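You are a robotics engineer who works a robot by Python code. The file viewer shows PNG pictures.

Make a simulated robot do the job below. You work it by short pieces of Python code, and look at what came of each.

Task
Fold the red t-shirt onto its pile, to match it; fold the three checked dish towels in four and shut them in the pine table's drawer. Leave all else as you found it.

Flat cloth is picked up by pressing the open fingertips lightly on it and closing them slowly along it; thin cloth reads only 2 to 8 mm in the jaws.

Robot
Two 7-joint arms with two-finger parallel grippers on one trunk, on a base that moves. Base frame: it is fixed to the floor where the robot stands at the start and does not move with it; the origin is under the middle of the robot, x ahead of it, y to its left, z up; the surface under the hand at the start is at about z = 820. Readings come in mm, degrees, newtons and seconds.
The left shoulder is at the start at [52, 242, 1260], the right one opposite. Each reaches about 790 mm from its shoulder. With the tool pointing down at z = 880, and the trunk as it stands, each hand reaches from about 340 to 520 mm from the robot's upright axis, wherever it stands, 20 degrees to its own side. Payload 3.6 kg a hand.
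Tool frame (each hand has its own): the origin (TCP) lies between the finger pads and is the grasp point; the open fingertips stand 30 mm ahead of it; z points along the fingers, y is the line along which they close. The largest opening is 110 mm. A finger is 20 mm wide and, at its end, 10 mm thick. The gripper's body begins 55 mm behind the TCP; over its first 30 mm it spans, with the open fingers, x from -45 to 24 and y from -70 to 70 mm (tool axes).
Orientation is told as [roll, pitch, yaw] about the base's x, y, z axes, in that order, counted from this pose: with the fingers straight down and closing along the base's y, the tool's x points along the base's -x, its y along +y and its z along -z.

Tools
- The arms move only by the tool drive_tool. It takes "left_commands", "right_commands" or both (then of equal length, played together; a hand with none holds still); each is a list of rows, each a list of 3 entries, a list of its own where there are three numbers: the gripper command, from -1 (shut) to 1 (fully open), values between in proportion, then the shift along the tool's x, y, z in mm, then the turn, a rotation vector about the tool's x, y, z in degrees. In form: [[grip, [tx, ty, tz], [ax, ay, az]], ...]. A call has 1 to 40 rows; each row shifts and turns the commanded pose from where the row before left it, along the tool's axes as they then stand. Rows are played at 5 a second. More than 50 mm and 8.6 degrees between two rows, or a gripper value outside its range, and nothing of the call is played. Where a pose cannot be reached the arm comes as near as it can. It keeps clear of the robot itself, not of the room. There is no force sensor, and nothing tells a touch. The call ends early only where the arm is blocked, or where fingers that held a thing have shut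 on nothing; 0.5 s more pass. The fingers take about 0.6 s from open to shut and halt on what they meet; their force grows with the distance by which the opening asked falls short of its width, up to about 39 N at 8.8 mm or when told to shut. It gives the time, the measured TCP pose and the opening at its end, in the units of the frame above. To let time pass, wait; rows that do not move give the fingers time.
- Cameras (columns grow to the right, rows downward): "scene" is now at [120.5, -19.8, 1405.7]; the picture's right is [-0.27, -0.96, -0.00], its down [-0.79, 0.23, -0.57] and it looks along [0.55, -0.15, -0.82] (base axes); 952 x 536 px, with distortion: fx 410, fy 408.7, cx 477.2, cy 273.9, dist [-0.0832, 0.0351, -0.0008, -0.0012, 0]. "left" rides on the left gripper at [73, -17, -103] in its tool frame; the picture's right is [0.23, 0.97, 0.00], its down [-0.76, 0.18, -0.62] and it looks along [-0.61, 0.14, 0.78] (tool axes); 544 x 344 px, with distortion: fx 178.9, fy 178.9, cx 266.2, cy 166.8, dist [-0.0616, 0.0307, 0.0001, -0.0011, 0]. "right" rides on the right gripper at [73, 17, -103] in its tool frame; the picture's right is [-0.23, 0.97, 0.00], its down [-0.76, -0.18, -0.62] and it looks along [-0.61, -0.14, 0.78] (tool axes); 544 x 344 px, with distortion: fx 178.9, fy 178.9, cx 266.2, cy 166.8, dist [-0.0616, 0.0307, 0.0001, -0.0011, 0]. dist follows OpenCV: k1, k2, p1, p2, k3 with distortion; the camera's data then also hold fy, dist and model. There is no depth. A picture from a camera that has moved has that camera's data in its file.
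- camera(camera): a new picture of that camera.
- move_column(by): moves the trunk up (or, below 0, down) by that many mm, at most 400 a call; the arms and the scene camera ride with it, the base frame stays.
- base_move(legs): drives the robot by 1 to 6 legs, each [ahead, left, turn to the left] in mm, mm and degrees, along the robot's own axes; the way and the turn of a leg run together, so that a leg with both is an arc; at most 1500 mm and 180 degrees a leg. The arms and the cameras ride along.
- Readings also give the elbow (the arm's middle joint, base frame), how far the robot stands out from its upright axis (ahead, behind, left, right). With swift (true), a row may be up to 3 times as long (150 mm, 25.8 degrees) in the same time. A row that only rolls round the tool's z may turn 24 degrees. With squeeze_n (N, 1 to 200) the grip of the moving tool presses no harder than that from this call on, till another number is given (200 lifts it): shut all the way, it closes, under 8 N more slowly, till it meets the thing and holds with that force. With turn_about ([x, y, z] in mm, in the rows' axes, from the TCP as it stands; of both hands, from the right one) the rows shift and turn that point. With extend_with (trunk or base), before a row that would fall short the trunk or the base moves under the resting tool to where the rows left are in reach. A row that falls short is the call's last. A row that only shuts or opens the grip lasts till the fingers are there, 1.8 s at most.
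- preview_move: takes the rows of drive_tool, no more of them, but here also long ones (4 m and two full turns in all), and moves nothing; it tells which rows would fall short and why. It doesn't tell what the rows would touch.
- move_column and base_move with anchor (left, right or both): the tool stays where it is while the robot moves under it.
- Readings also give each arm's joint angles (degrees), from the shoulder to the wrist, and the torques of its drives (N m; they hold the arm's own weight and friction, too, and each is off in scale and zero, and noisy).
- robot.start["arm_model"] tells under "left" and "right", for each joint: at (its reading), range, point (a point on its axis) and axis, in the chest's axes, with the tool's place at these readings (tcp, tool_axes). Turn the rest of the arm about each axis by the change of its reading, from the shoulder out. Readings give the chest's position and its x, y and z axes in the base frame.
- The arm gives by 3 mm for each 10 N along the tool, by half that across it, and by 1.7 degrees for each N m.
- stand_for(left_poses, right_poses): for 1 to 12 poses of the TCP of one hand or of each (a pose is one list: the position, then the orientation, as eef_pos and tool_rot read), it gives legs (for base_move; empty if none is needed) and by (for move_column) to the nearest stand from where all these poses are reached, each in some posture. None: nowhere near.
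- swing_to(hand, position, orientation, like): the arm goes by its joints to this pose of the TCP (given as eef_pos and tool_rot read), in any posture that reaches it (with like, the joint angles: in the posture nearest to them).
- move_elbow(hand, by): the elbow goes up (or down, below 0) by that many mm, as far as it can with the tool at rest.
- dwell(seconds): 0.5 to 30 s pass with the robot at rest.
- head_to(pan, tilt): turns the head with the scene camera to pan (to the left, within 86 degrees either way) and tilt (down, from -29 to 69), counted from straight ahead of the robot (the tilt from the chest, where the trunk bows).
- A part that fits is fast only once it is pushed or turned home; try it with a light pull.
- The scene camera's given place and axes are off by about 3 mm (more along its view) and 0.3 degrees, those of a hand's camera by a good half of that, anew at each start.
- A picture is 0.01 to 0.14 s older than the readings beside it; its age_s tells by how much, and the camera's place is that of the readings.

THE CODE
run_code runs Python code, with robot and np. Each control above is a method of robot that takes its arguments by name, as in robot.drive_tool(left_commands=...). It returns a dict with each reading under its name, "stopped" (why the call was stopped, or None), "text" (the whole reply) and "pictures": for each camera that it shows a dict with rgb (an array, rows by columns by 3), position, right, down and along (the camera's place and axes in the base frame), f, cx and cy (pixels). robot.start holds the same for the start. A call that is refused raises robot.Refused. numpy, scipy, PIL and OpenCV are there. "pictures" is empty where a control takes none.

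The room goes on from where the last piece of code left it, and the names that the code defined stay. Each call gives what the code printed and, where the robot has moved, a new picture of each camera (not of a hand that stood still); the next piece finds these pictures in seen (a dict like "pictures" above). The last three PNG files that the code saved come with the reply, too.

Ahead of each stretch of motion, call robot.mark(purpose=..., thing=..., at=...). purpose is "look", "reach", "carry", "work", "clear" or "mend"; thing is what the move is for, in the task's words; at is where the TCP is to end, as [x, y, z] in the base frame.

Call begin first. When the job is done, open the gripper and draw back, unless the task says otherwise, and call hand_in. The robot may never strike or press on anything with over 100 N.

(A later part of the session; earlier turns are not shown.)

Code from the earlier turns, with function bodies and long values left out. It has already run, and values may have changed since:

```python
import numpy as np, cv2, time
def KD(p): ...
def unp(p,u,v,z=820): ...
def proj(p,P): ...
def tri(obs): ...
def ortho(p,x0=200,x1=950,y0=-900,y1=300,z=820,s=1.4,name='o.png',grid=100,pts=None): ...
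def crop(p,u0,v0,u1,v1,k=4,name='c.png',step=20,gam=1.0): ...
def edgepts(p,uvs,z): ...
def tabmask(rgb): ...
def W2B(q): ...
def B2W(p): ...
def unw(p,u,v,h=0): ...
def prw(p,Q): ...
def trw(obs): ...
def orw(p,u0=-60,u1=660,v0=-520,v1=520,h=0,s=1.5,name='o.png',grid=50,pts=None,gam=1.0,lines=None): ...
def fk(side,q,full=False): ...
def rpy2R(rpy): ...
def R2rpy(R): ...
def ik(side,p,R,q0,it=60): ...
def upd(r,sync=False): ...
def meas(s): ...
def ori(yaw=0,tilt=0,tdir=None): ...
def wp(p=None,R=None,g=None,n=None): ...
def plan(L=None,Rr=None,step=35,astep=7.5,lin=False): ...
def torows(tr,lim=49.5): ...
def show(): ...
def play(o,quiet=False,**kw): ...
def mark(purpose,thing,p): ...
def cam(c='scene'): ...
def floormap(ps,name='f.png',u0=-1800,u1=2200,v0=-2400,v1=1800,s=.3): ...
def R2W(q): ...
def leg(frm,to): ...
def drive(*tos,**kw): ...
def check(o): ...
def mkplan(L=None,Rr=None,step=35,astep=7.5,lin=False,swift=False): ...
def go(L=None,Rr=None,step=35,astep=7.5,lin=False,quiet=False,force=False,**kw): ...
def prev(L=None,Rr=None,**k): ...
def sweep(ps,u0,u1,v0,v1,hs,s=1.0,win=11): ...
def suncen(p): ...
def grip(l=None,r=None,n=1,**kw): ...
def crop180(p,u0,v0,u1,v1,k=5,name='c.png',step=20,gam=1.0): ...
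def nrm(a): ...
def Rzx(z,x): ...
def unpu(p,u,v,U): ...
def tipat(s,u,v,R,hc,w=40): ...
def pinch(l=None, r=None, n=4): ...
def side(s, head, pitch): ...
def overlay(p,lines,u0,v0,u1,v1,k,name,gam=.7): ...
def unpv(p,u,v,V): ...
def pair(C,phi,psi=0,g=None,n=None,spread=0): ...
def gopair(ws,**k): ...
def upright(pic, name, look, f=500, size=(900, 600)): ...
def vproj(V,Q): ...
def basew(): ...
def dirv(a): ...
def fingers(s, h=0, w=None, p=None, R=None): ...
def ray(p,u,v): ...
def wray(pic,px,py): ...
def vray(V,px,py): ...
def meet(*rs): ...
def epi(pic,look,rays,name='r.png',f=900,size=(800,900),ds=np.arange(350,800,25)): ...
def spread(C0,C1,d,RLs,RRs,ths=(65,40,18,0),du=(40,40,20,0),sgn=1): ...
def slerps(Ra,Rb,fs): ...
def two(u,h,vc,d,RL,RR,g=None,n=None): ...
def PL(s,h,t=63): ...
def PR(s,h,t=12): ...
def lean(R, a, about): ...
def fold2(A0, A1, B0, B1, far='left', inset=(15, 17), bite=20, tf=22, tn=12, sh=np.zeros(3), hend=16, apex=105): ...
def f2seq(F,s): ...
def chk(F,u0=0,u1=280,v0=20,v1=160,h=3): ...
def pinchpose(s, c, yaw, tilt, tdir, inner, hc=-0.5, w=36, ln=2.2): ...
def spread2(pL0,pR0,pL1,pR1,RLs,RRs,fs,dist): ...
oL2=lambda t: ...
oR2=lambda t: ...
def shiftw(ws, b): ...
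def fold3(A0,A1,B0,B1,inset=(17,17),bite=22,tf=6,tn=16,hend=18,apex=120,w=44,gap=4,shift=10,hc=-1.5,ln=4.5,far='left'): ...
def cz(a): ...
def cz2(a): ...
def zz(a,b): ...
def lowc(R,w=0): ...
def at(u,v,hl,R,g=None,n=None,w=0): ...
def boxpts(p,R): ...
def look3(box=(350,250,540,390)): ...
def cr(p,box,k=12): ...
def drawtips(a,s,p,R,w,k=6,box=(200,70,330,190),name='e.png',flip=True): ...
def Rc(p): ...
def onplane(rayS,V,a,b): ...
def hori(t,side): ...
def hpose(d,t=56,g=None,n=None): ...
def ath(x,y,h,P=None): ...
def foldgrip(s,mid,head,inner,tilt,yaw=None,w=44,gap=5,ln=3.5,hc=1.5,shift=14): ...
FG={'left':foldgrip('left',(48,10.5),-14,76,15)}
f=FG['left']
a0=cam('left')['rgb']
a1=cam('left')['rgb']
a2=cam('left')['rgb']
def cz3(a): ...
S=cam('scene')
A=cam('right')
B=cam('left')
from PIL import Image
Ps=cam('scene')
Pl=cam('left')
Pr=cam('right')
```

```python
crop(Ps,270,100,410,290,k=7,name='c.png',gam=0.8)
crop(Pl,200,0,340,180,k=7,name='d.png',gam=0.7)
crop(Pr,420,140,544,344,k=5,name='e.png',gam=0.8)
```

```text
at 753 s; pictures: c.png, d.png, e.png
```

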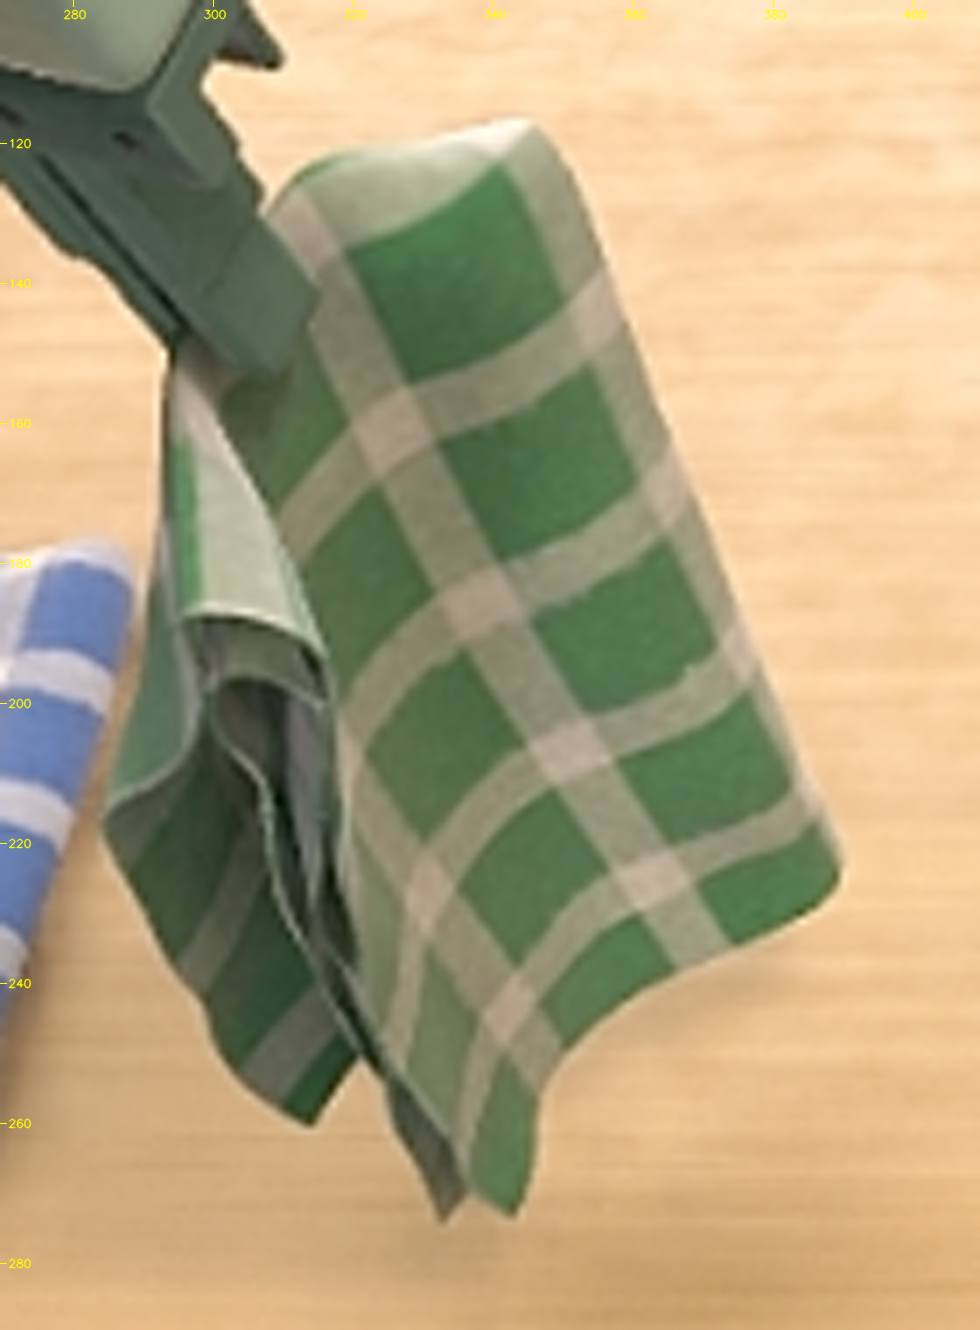

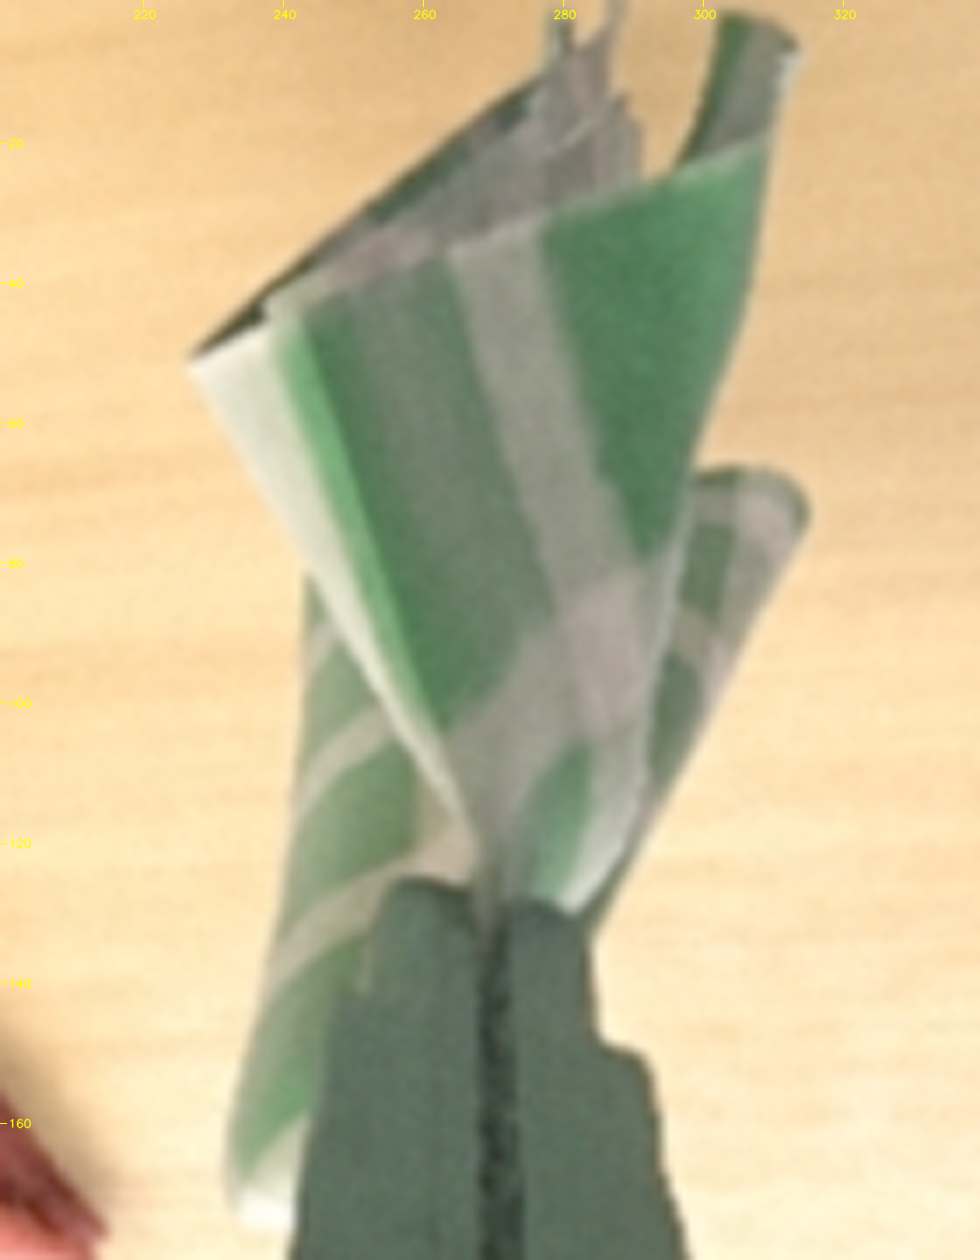

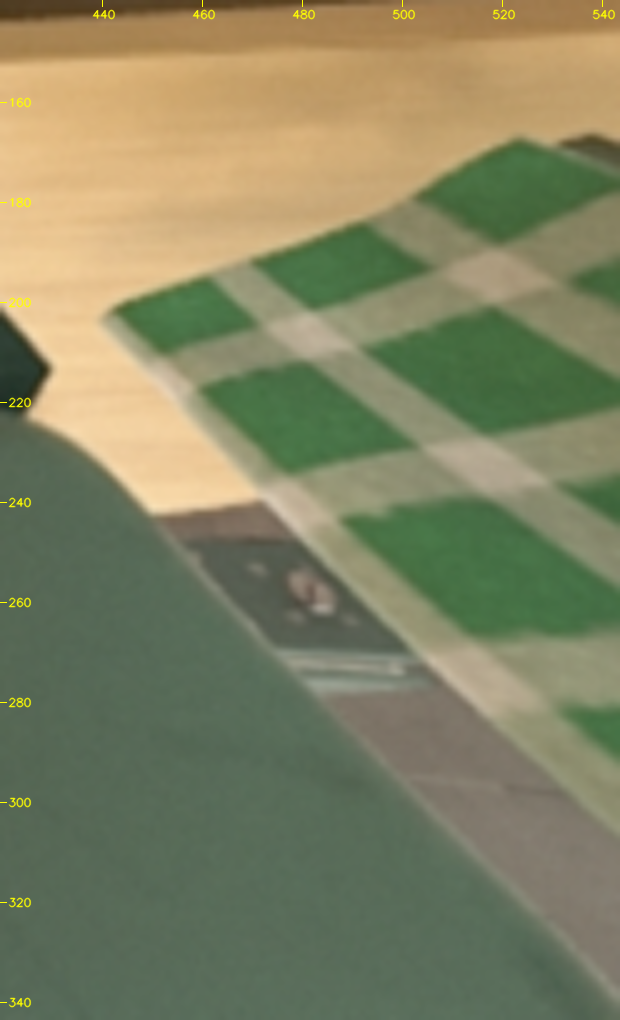

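```python
print('bottom far',meet(wray(Ps,389,224),wray(Pr,441,201)))
print('bottom near',meet(wray(Ps,343,273),wray(Pr,522,167)))
print('top far',meet(wray(Ps,344,117),wray(Pl,238,174)))
print('top near',meet(wray(Ps,297,187),wray(Pl,238,43)))
print('top near2',meet(wray(Ps,315,192),wray(Pl,227,50)))
print('splay corner',meet(wray(Ps,314,260),wray(Pl,312,7)))
print('splay mid',meet(wray(Ps,285,216),wray(Pl,309,19)))
orw(Ps,-320,120,-350,350,h=-110,s=1.8,name='o.png')
```

```text
bottom far (array([101.6, -11.2,  48.9]), array([2.1, 2.1]))
bottom near (array([ 7.5, 55.2, 36.1]), array([2.4, 2.4]))
top far (array([107.4,  11.2, 262.9]), array([1.7, 1.7]))
top near (array([-17.6,  43.8, 255.9]), array([0.8, 0.8]))
top near2 (array([ -7.9,  30.6, 238. ]), array([0.7, 0.7]))
splay corner (array([ 24.2, 102.3,  51.9]), array([1.6, 1.6]))
splay mid (array([ -4.5,  87.5, 190.9]), array([0.3, 0.3]))
at 753 s; pictures: o.png
```

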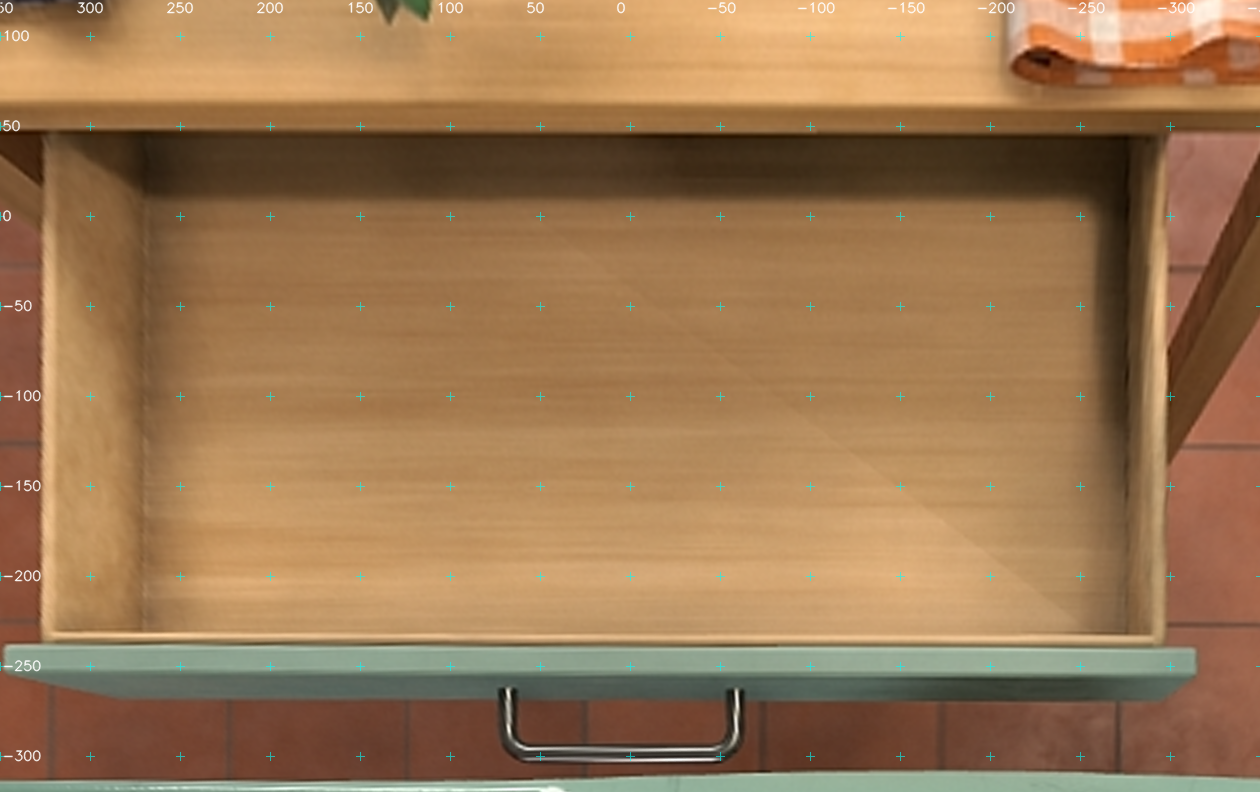

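```python
U=(1,0,0)
Rg=lambda y,l: lean(ori(y,18),l,U)
W1=[wp((-85,125,255),Rg(-5,0)),wp((-118,178,185),Rg(5,4)),wp((-118,155,122),Rg(8,10),n=3),wp((-118,90,96),Rg(6,16),n=3),wp((-118,10,45),Rg(3,20),n=4)]
W2=[wp((-118,-60,-25),Rg(0,20),n=4),wp((-118,-106,-86),Rg(0,20),n=4)]
ok=prev(W1+W2,step=35)
if ok:
    mark('carry','green dish towel',W2[-1]['p'])
    r=go(W1,step=35)
    Ps=cam('scene'); Pl=cam('left'); Pr=cam('right')
    crop(Ps,230,180,520,460,k=4,name='c.png',gam=0.8)
    Image.fromarray(Pl['rgb'][::-1,::-1]).resize((1088,688),Image.LANCZOS).save('l.png')
```

```text
26 rows: every row is in reach
left tip [-119.2   10.1   46.3] err [-1.2  0.1  1.3] ang 0.4 w 2.1 q [  57   33  -91  121   84 -138  139] elb [-215.  223.  267.]
right tip [-152.6 -372.6  109.6] err [-1.2  0.5  0.5] ang 0.1 w 29.8 q [  55   57  -75  139   86 -111  104] elb [-281. -649.  322.]
at 758 s; pictures: scene, left, c.png, l.png
```

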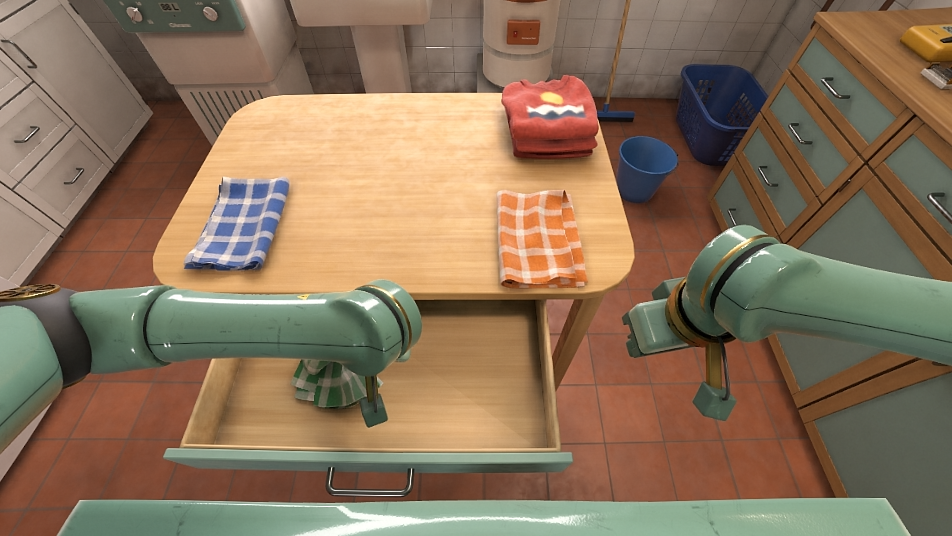

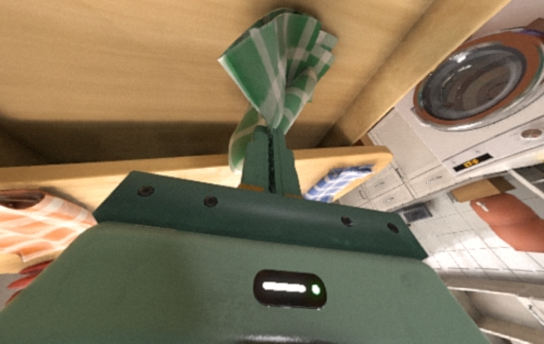

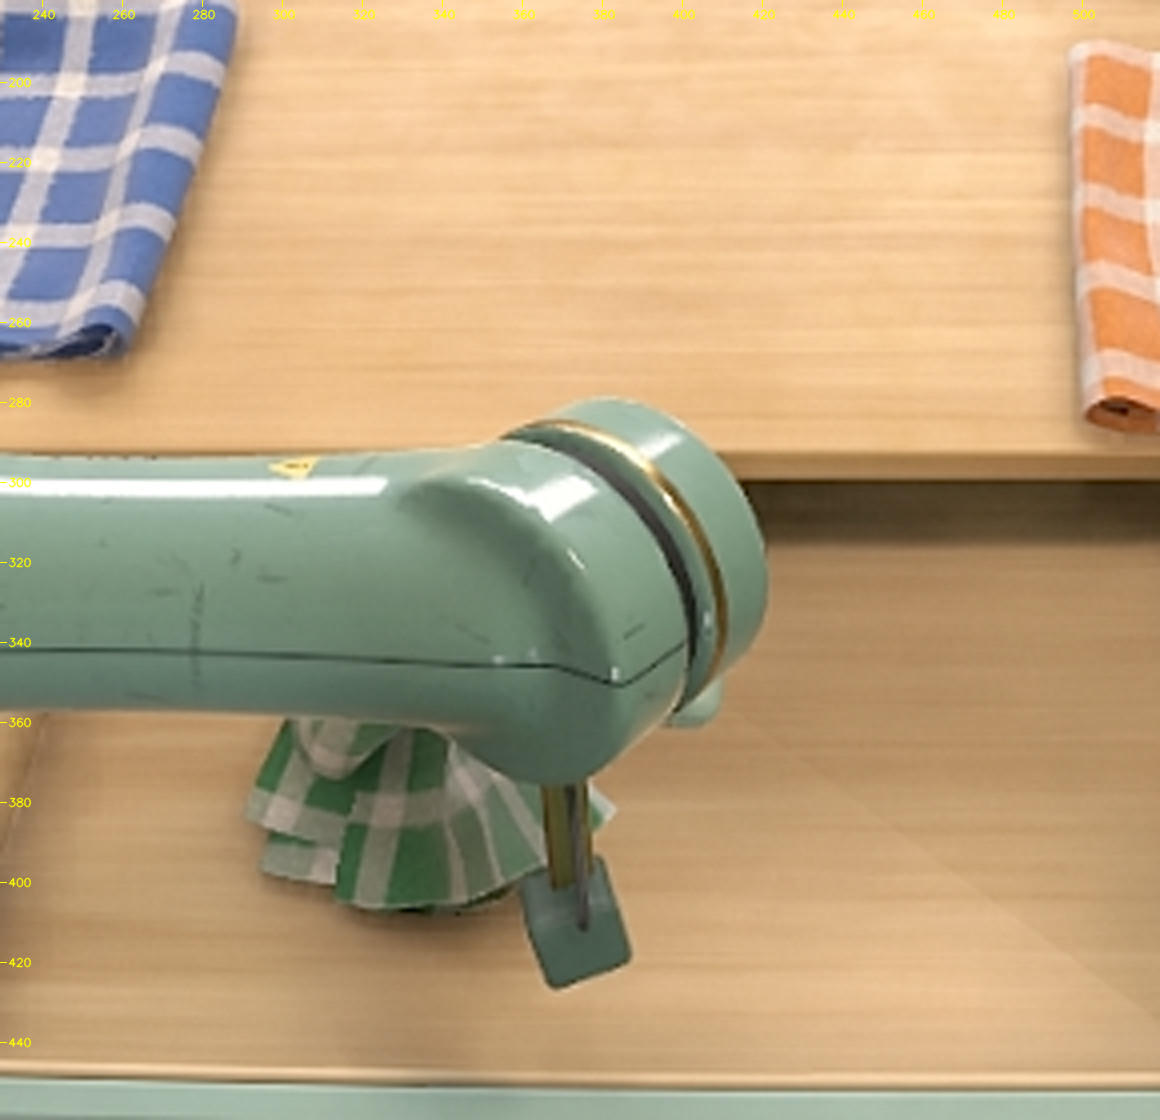

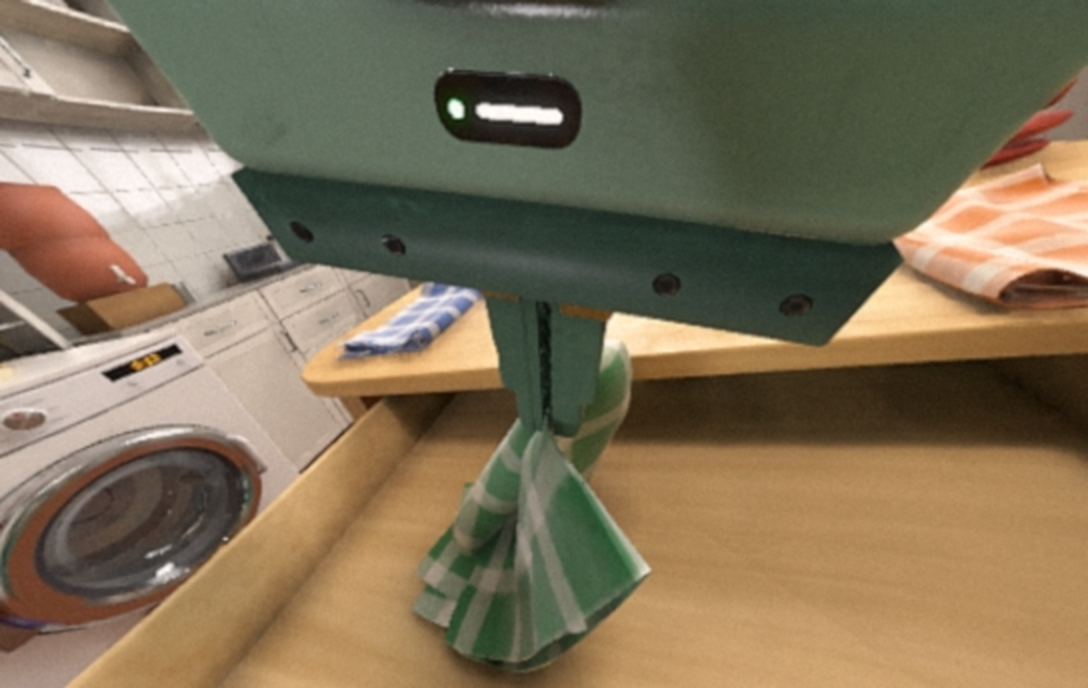

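```python
r=go(W2,step=35)
Ps=cam('scene'); Pl=cam('left'); Pr=cam('right')
crop(Ps,270,280,520,460,k=5,name='c.png',gam=0.8)
Image.fromarray(Pl['rgb'][::-1,::-1]).resize((1088,688),Image.LANCZOS).save('l.png')
Image.fromarray(Pr['rgb'][::-1,::-1]).resize((1088,688),Image.LANCZOS).save('r.png')
```

```text
left tip [-119.  -106.2  -85.4] err [-1.  -0.2  0.6] ang 0.2 w 2.1 q [  47    8  -97   84   62 -115  123] elb [-225.   93.  207.]
right tip [-152.6 -372.8  109.6] err [-1.1  0.3  0.5] ang 0.1 w 29.8 q [  55   57  -75  139   86 -111  104] elb [-281. -650.  322.]
at 760 s; pictures: scene, left, c.png, l.png, r.png
```

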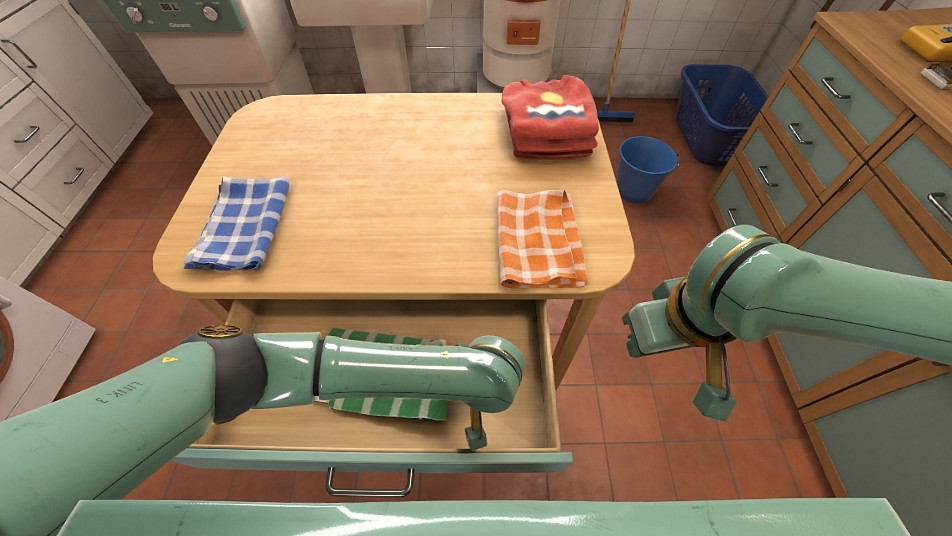

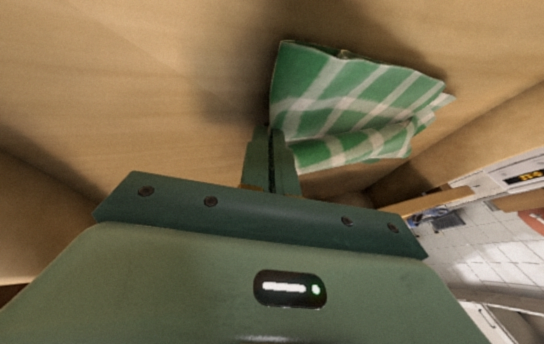

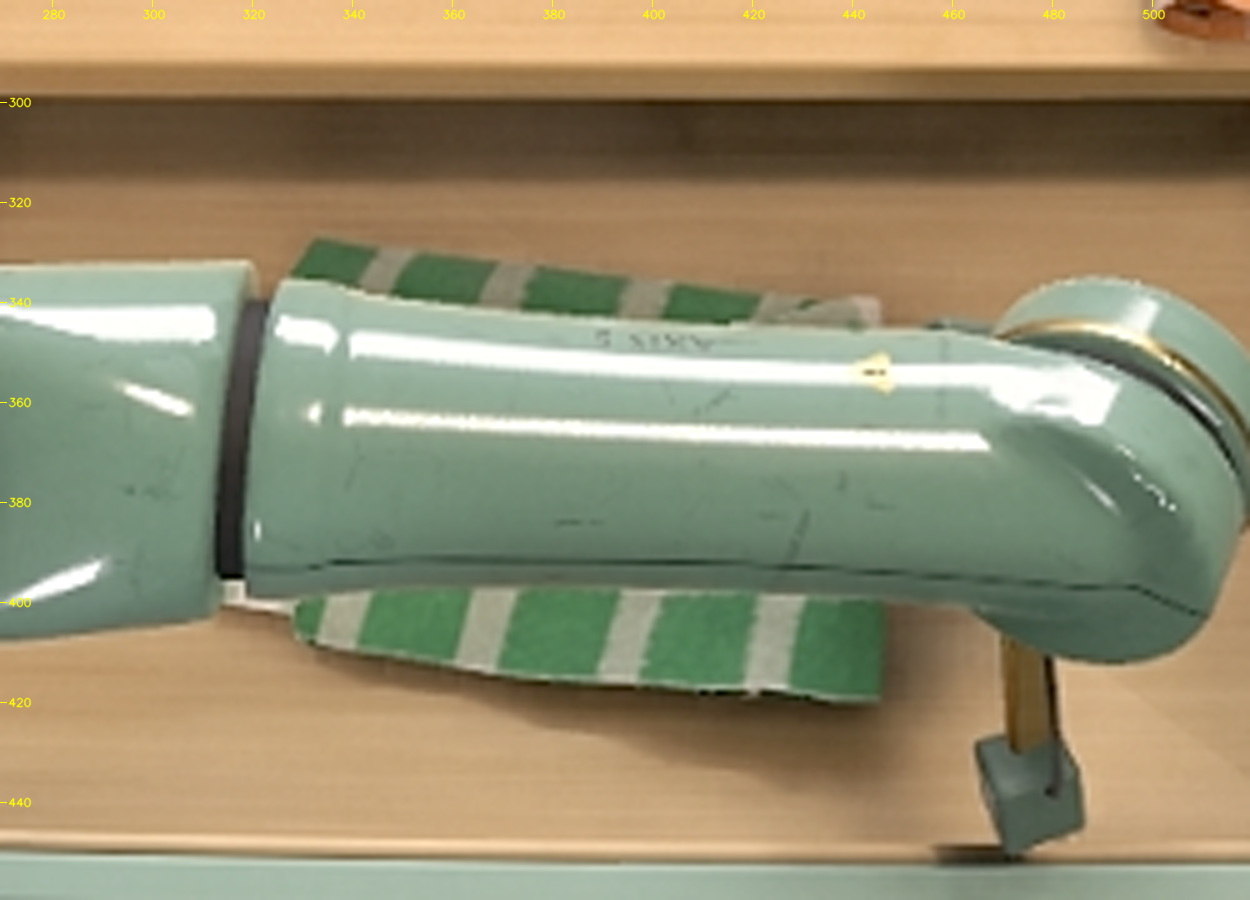

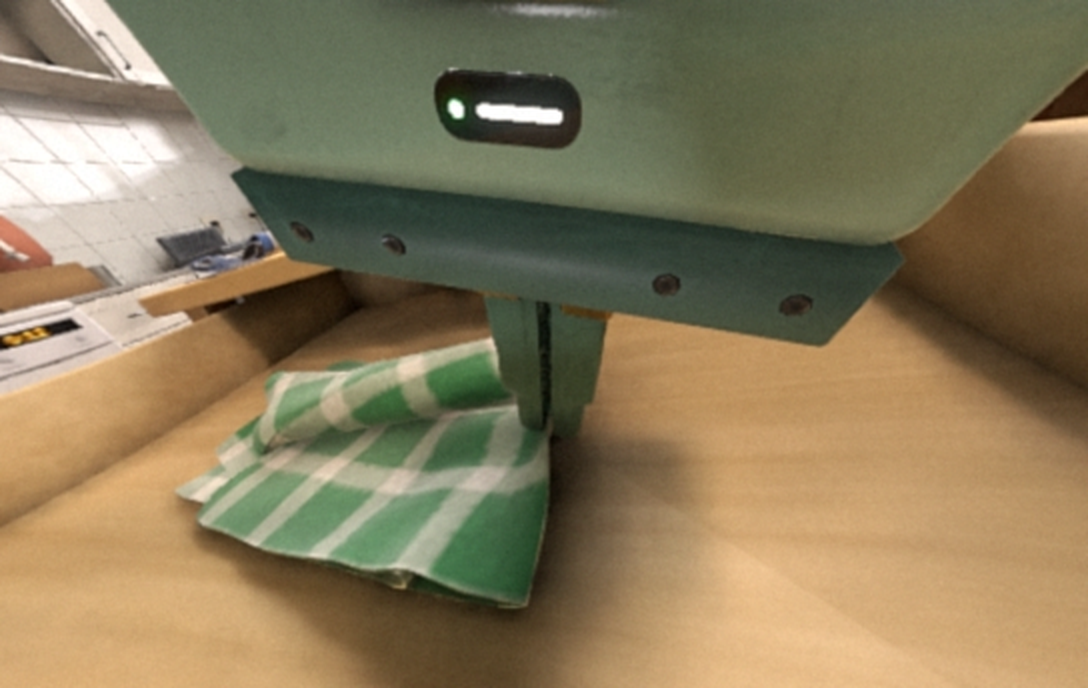

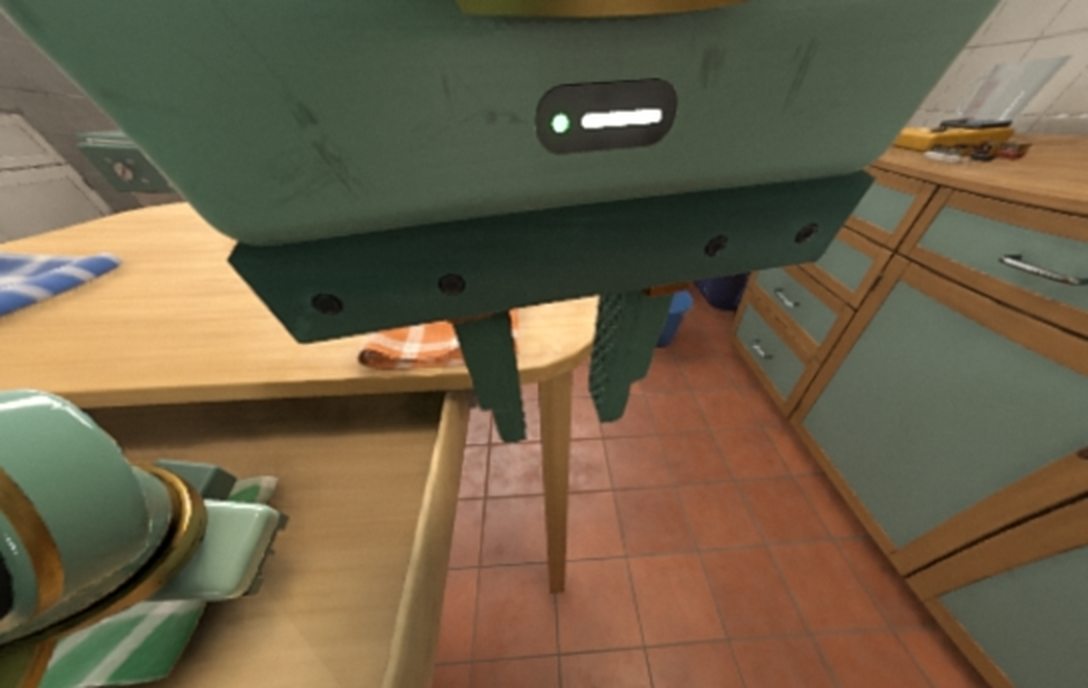

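```python
im=Pl['rgb'][30:190,250:470][::-1,::-1]
im=cv2.resize(im,None,fx=6,fy=6,interpolation=cv2.INTER_CUBIC); Image.fromarray((255*(im/255.)**.9).astype(np.uint8)).save('l.png')
_=orw(Pl,-230,0,-150,150,h=-103,s=4,name='o.png')
_=orw(Ps,-230,0,-150,150,h=-103,s=4,name='p.png')
```

```text
at 760 s; pictures: l.png, o.png, p.png
```

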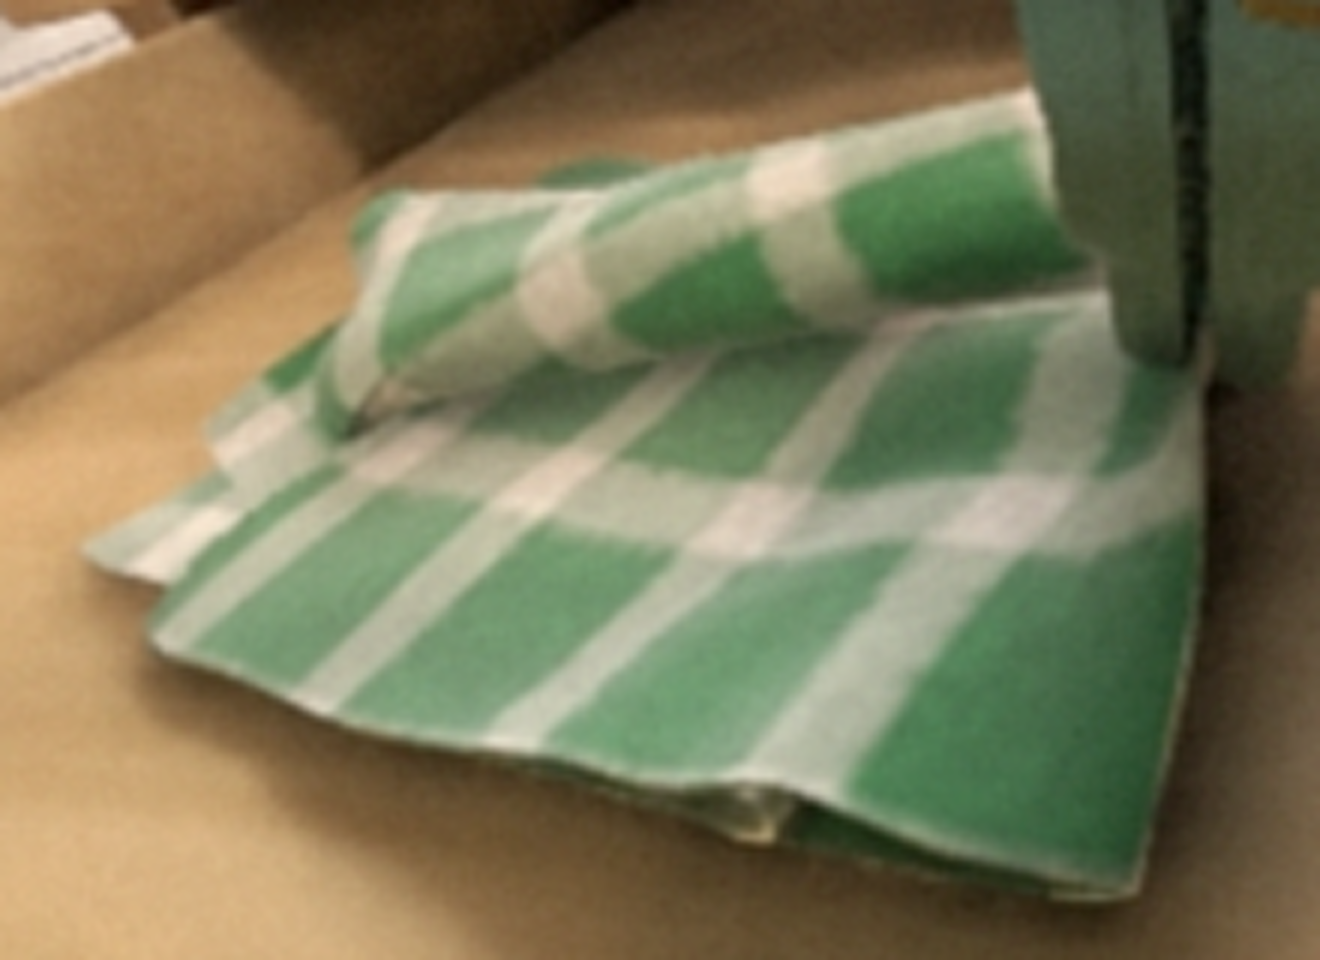

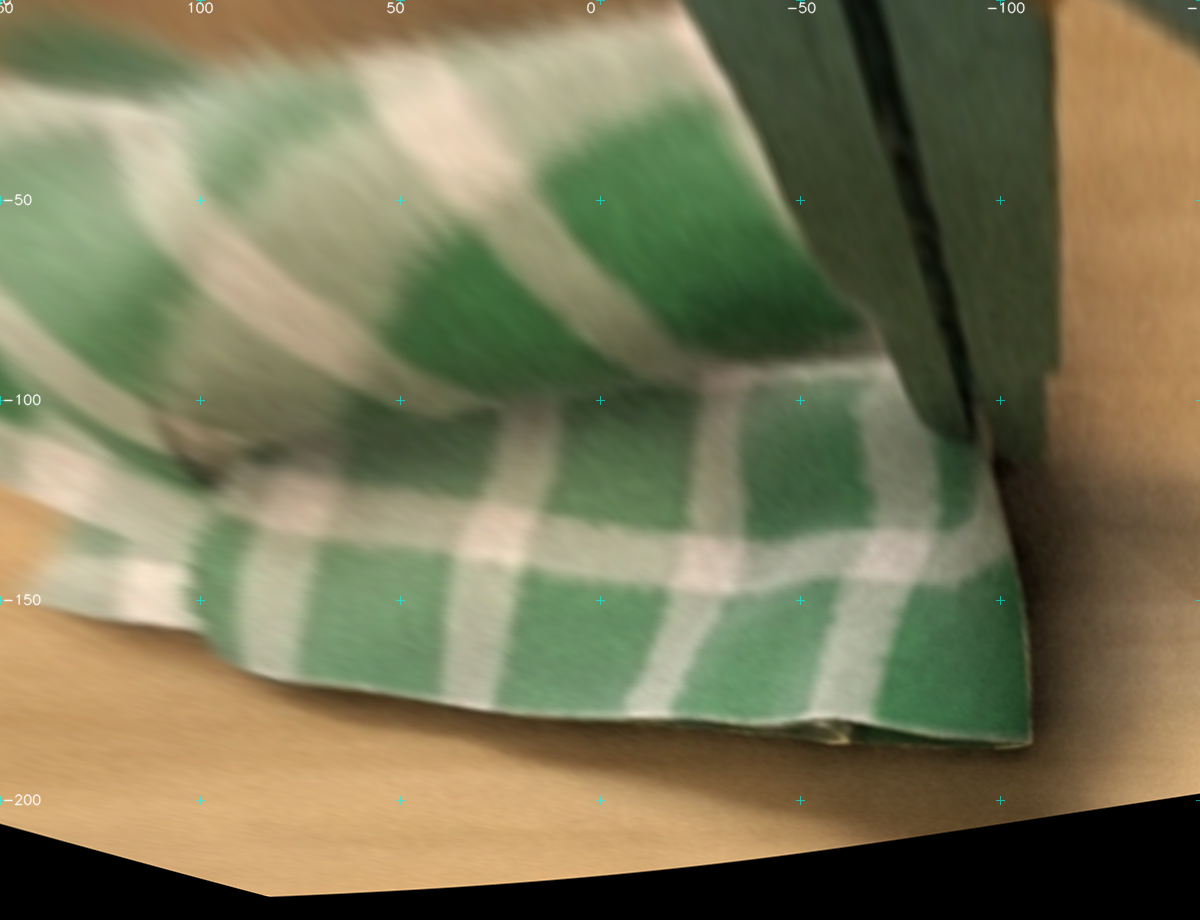

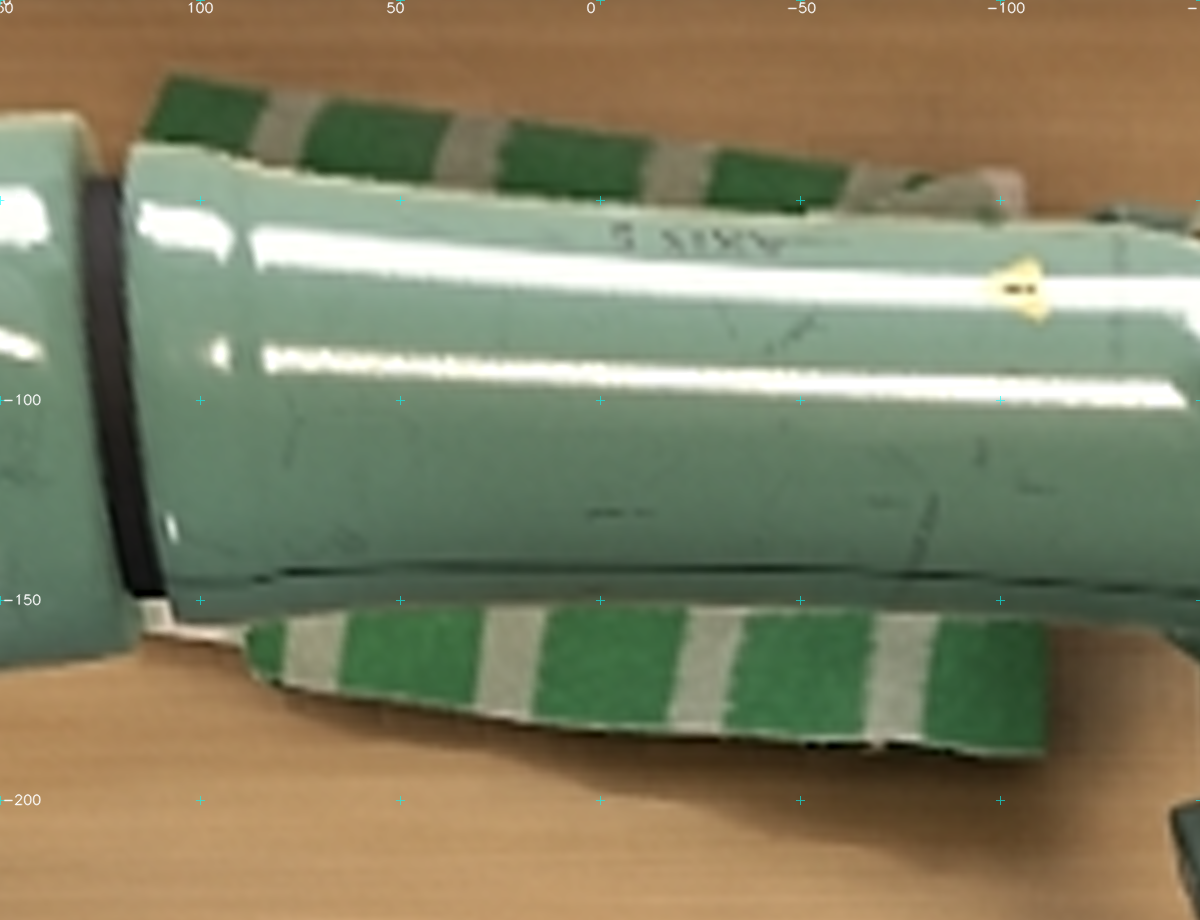

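```python
W3=[wp((-118,-112,-84),g=26,n=3),wp((-118,-118,-45),Rg(0,14),n=2),wp((-110,-40,60),Rg(0,6),g=36),wp((-60,215,120),Rg(0,0),g=44)]
mark('clear','green dish towel',W3[-1]['p'])
r=go(W3,step=42)
Ps=cam('scene'); Pl=cam('left'); Pr=cam('right')
crop(Ps,290,300,470,440,k=7,name='c.png',gam=0.85)
_=orw(Ps,-230,0,-150,150,h=-103,s=4,name='p.png')
```

```text
left tip [-61.3 215.  121.3] err [-1.3  0.   1.3] ang 0.5 w 43.1 q [ 54  79 -66 120  84 -77  67] elb [-361.  381.  393.]
right tip [-152.7 -373.1  109.4] err [-1.2 -0.   0.3] ang 0.1 w 29.8 q [  55   57  -75  139   86 -111  104] elb [-281. -650.  322.]
at 764 s; pictures: scene, left, c.png, p.png
```

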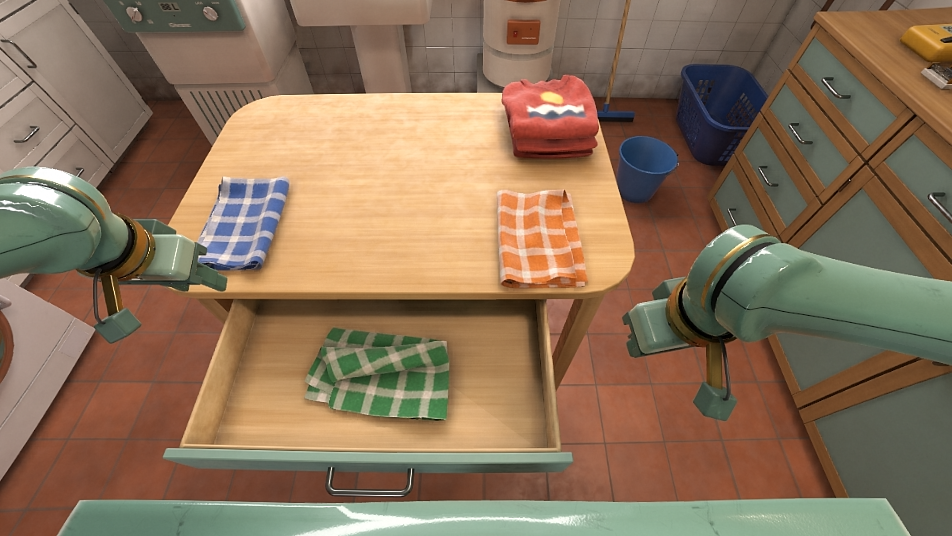

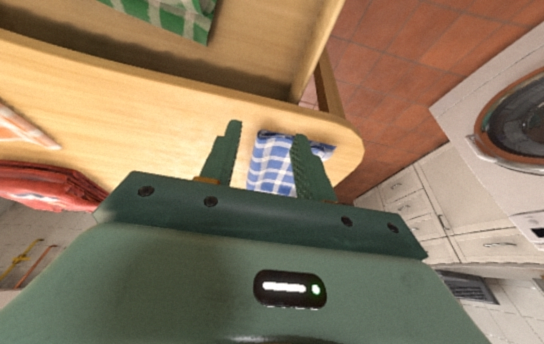

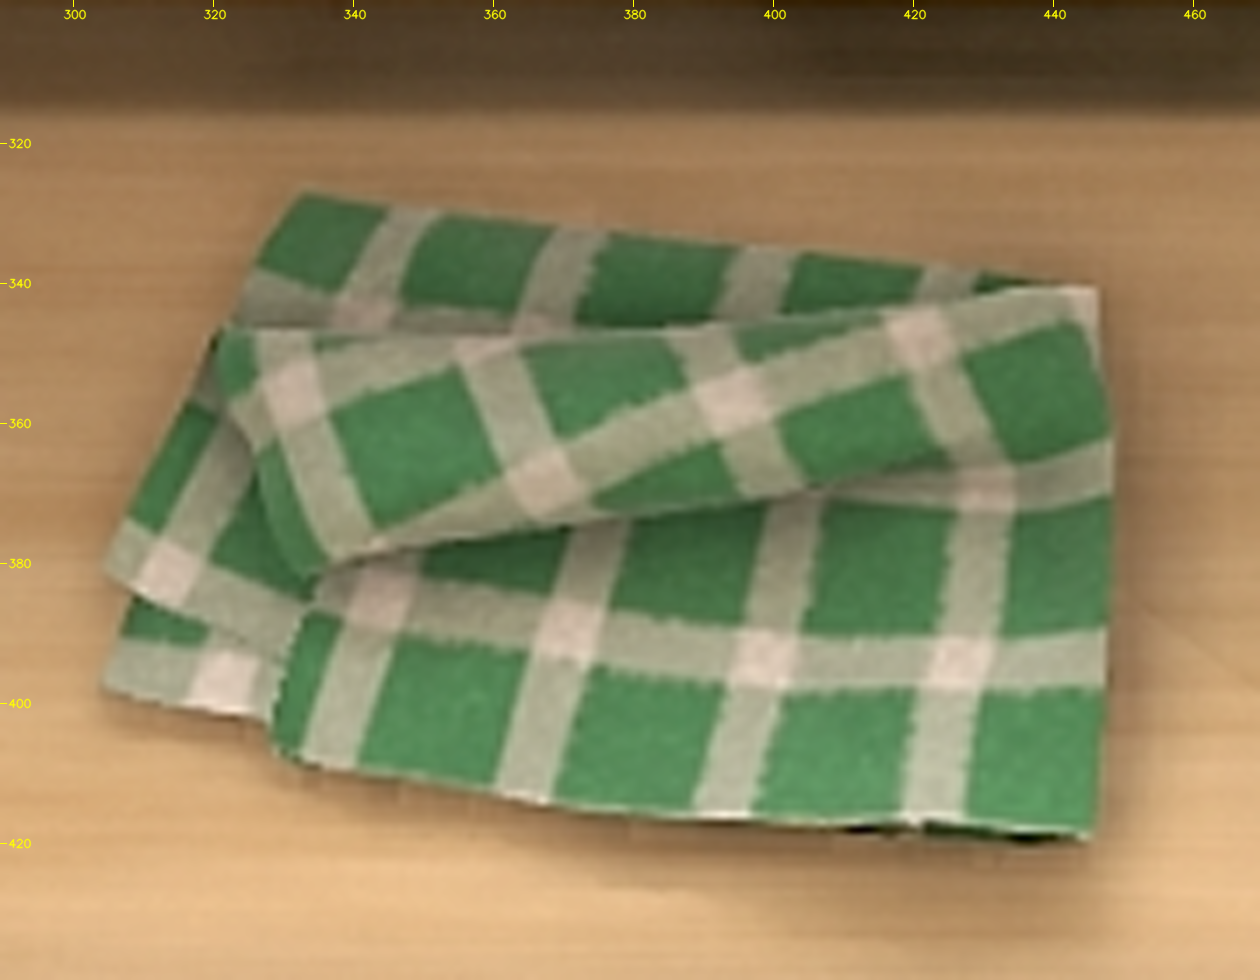

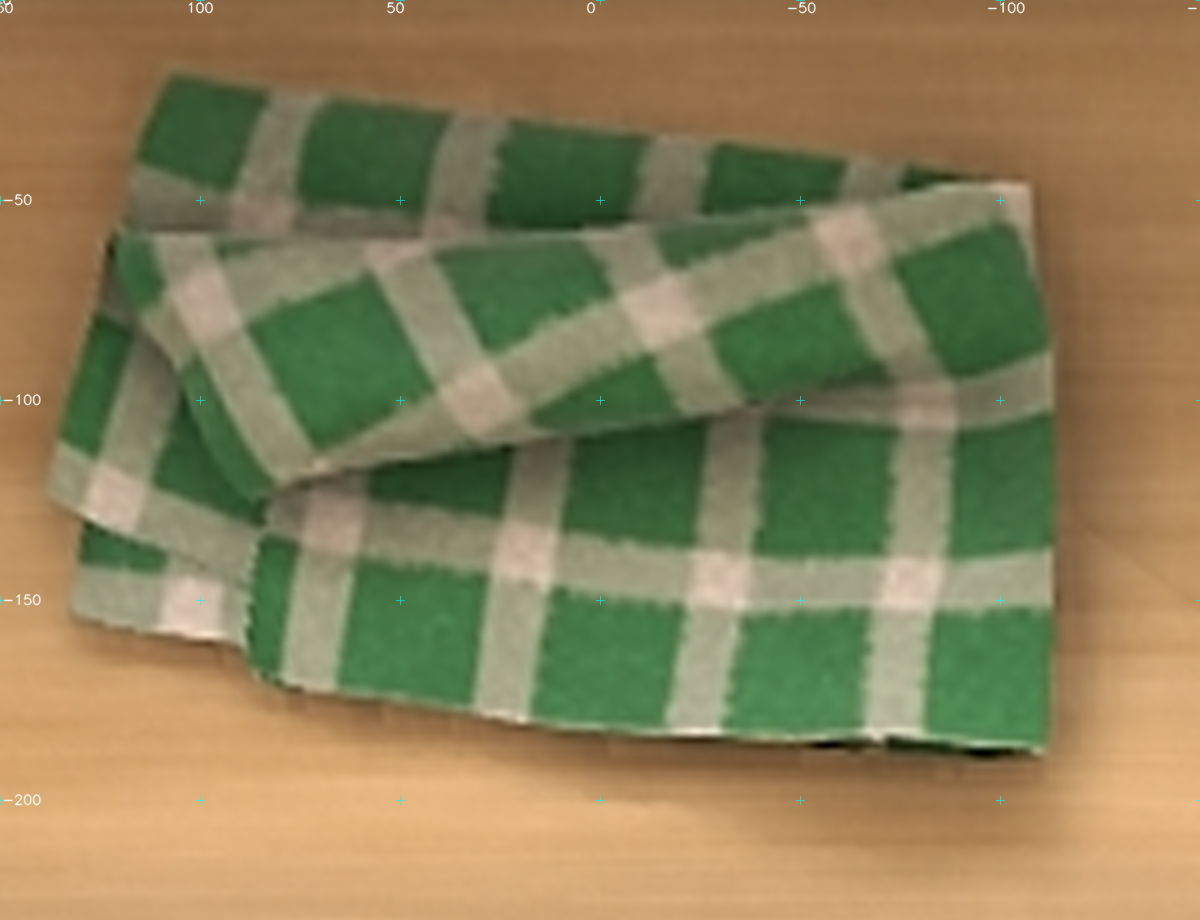

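```python
pics=[(k,v) for k,v in globals().items() if isinstance(v,dict) and 'rgb' in v]
print([(k,v['rgb'].shape[1]) for k,v in pics])
import os,glob
print(sorted(glob.glob('*.png'),key=os.path.getmtime)[-40:])
```

```text
[('p', 952), ('P0', 952), ('pL', 952), ('pR', 952), ('S', 952), ('s1', 952), ('l1', 544), ('l2', 544), ('sF', 952), ('sB', 952), ('rP', 544), ('s2', 952), ('L2', 544), ('R2', 544), ('s3', 952), ('l3', 544), ('r3', 544), ('s4', 952), ('l4', 544), ('r4', 544), ('s5', 952), ('r5', 544), ('l5', 544), ('s6', 952), ('r6', 544), ('r7', 544), ('s7', 952), ('s8', 952), ('s9', 952), ('l10', 544), ('s10', 952), ('s11', 952), ('s12', 952), ('r12', 544), ('l12', 544), ('r13', 544), ('s13', 952), ('l14', 544), ('l15', 544), ('s15', 952), ('s16', 952), ('L3', 544), ('s17', 952), ('r18', 544), ('l19', 544), ('s19', 952), ('l20', 544), ('s20', 952), ('r20', 544), ('l21', 544), ('s21', 952), ('l22', 544), ('s22', 952), ('l23', 544), ('s23', 952), ('l24', 544), ('r24', 544), ('s25', 952), ('l26', 544), ('r26', 544), ('l27', 544), ('r27', 544), ('r28', 544), ('s29', 952), ('s30', 952), ('l30', 544), ('r30', 544), ('l31', 544), ('r31', 544), ('s32', 952), ('s33', 952), ('s34', 952), ('s35', 952), ('l35', 544), ('r35', 544), ('s36', 952), ('l37', 544), ('r37', 544), ('l38', 544), ('r38', 544), ('s38', 952), ('s39', 952), ('l39', 544), ('s40', 952), ('l40', 544), ('r40', 544), ('L', 544), ('Rr', 544), ('pic', 544), ('PS', 952), ('P1', 952), ('P2', 952), ('P3', 952), ('A', 544), ('PG', 952), ('PR0', 544), ('PR1', 544), ('PL1', 544), ('PS1', 952), ('B', 544), ('PS2', 952), ('PS3', 952), ('PR3', 544), ('PR4', 544), ('PL4', 544), ('PS5', 952), ('PS6', 952), ('Ps', 952), ('Pl', 544), ('Pr', 544)]
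['s0.png', 'c2.png', 'f.png', 'a.png', 'ol.png', 'or.png', 'u.png', 'o2.png', 'g.png', 'b.png', 't.png', 'h.png', 's.png', 'd.png', 'e.png', 'r.png', 'l.png', 'o.png', 'c.png', 'p.png']
at 764 s; pictures: none, as the robot has not moved
```

```python
def sheet(names,name,k=0.66):
    ims=[]
    for n in names:
        im=cv2.resize(globals()[n]['rgb'],None,fx=k,fy=k,interpolation=cv2.INTER_AREA).copy(); cv2.putText(im,n,(5,20),0,.7,(255,255,0),2); ims.append(im)
    while len(ims)%3: ims.append(ims[0]*0)
    Image.fromarray(np.vstack([np.hstack(ims[i:i+3]) for i in range(0,len(ims),3)])).save(name)
sheet(['P0','PS','P1','P2','P3','PG','PS1','PS2','PS3','PS5','PS6','s40'],'a.png')
```

```text
at 764 s; pictures: a.png
```

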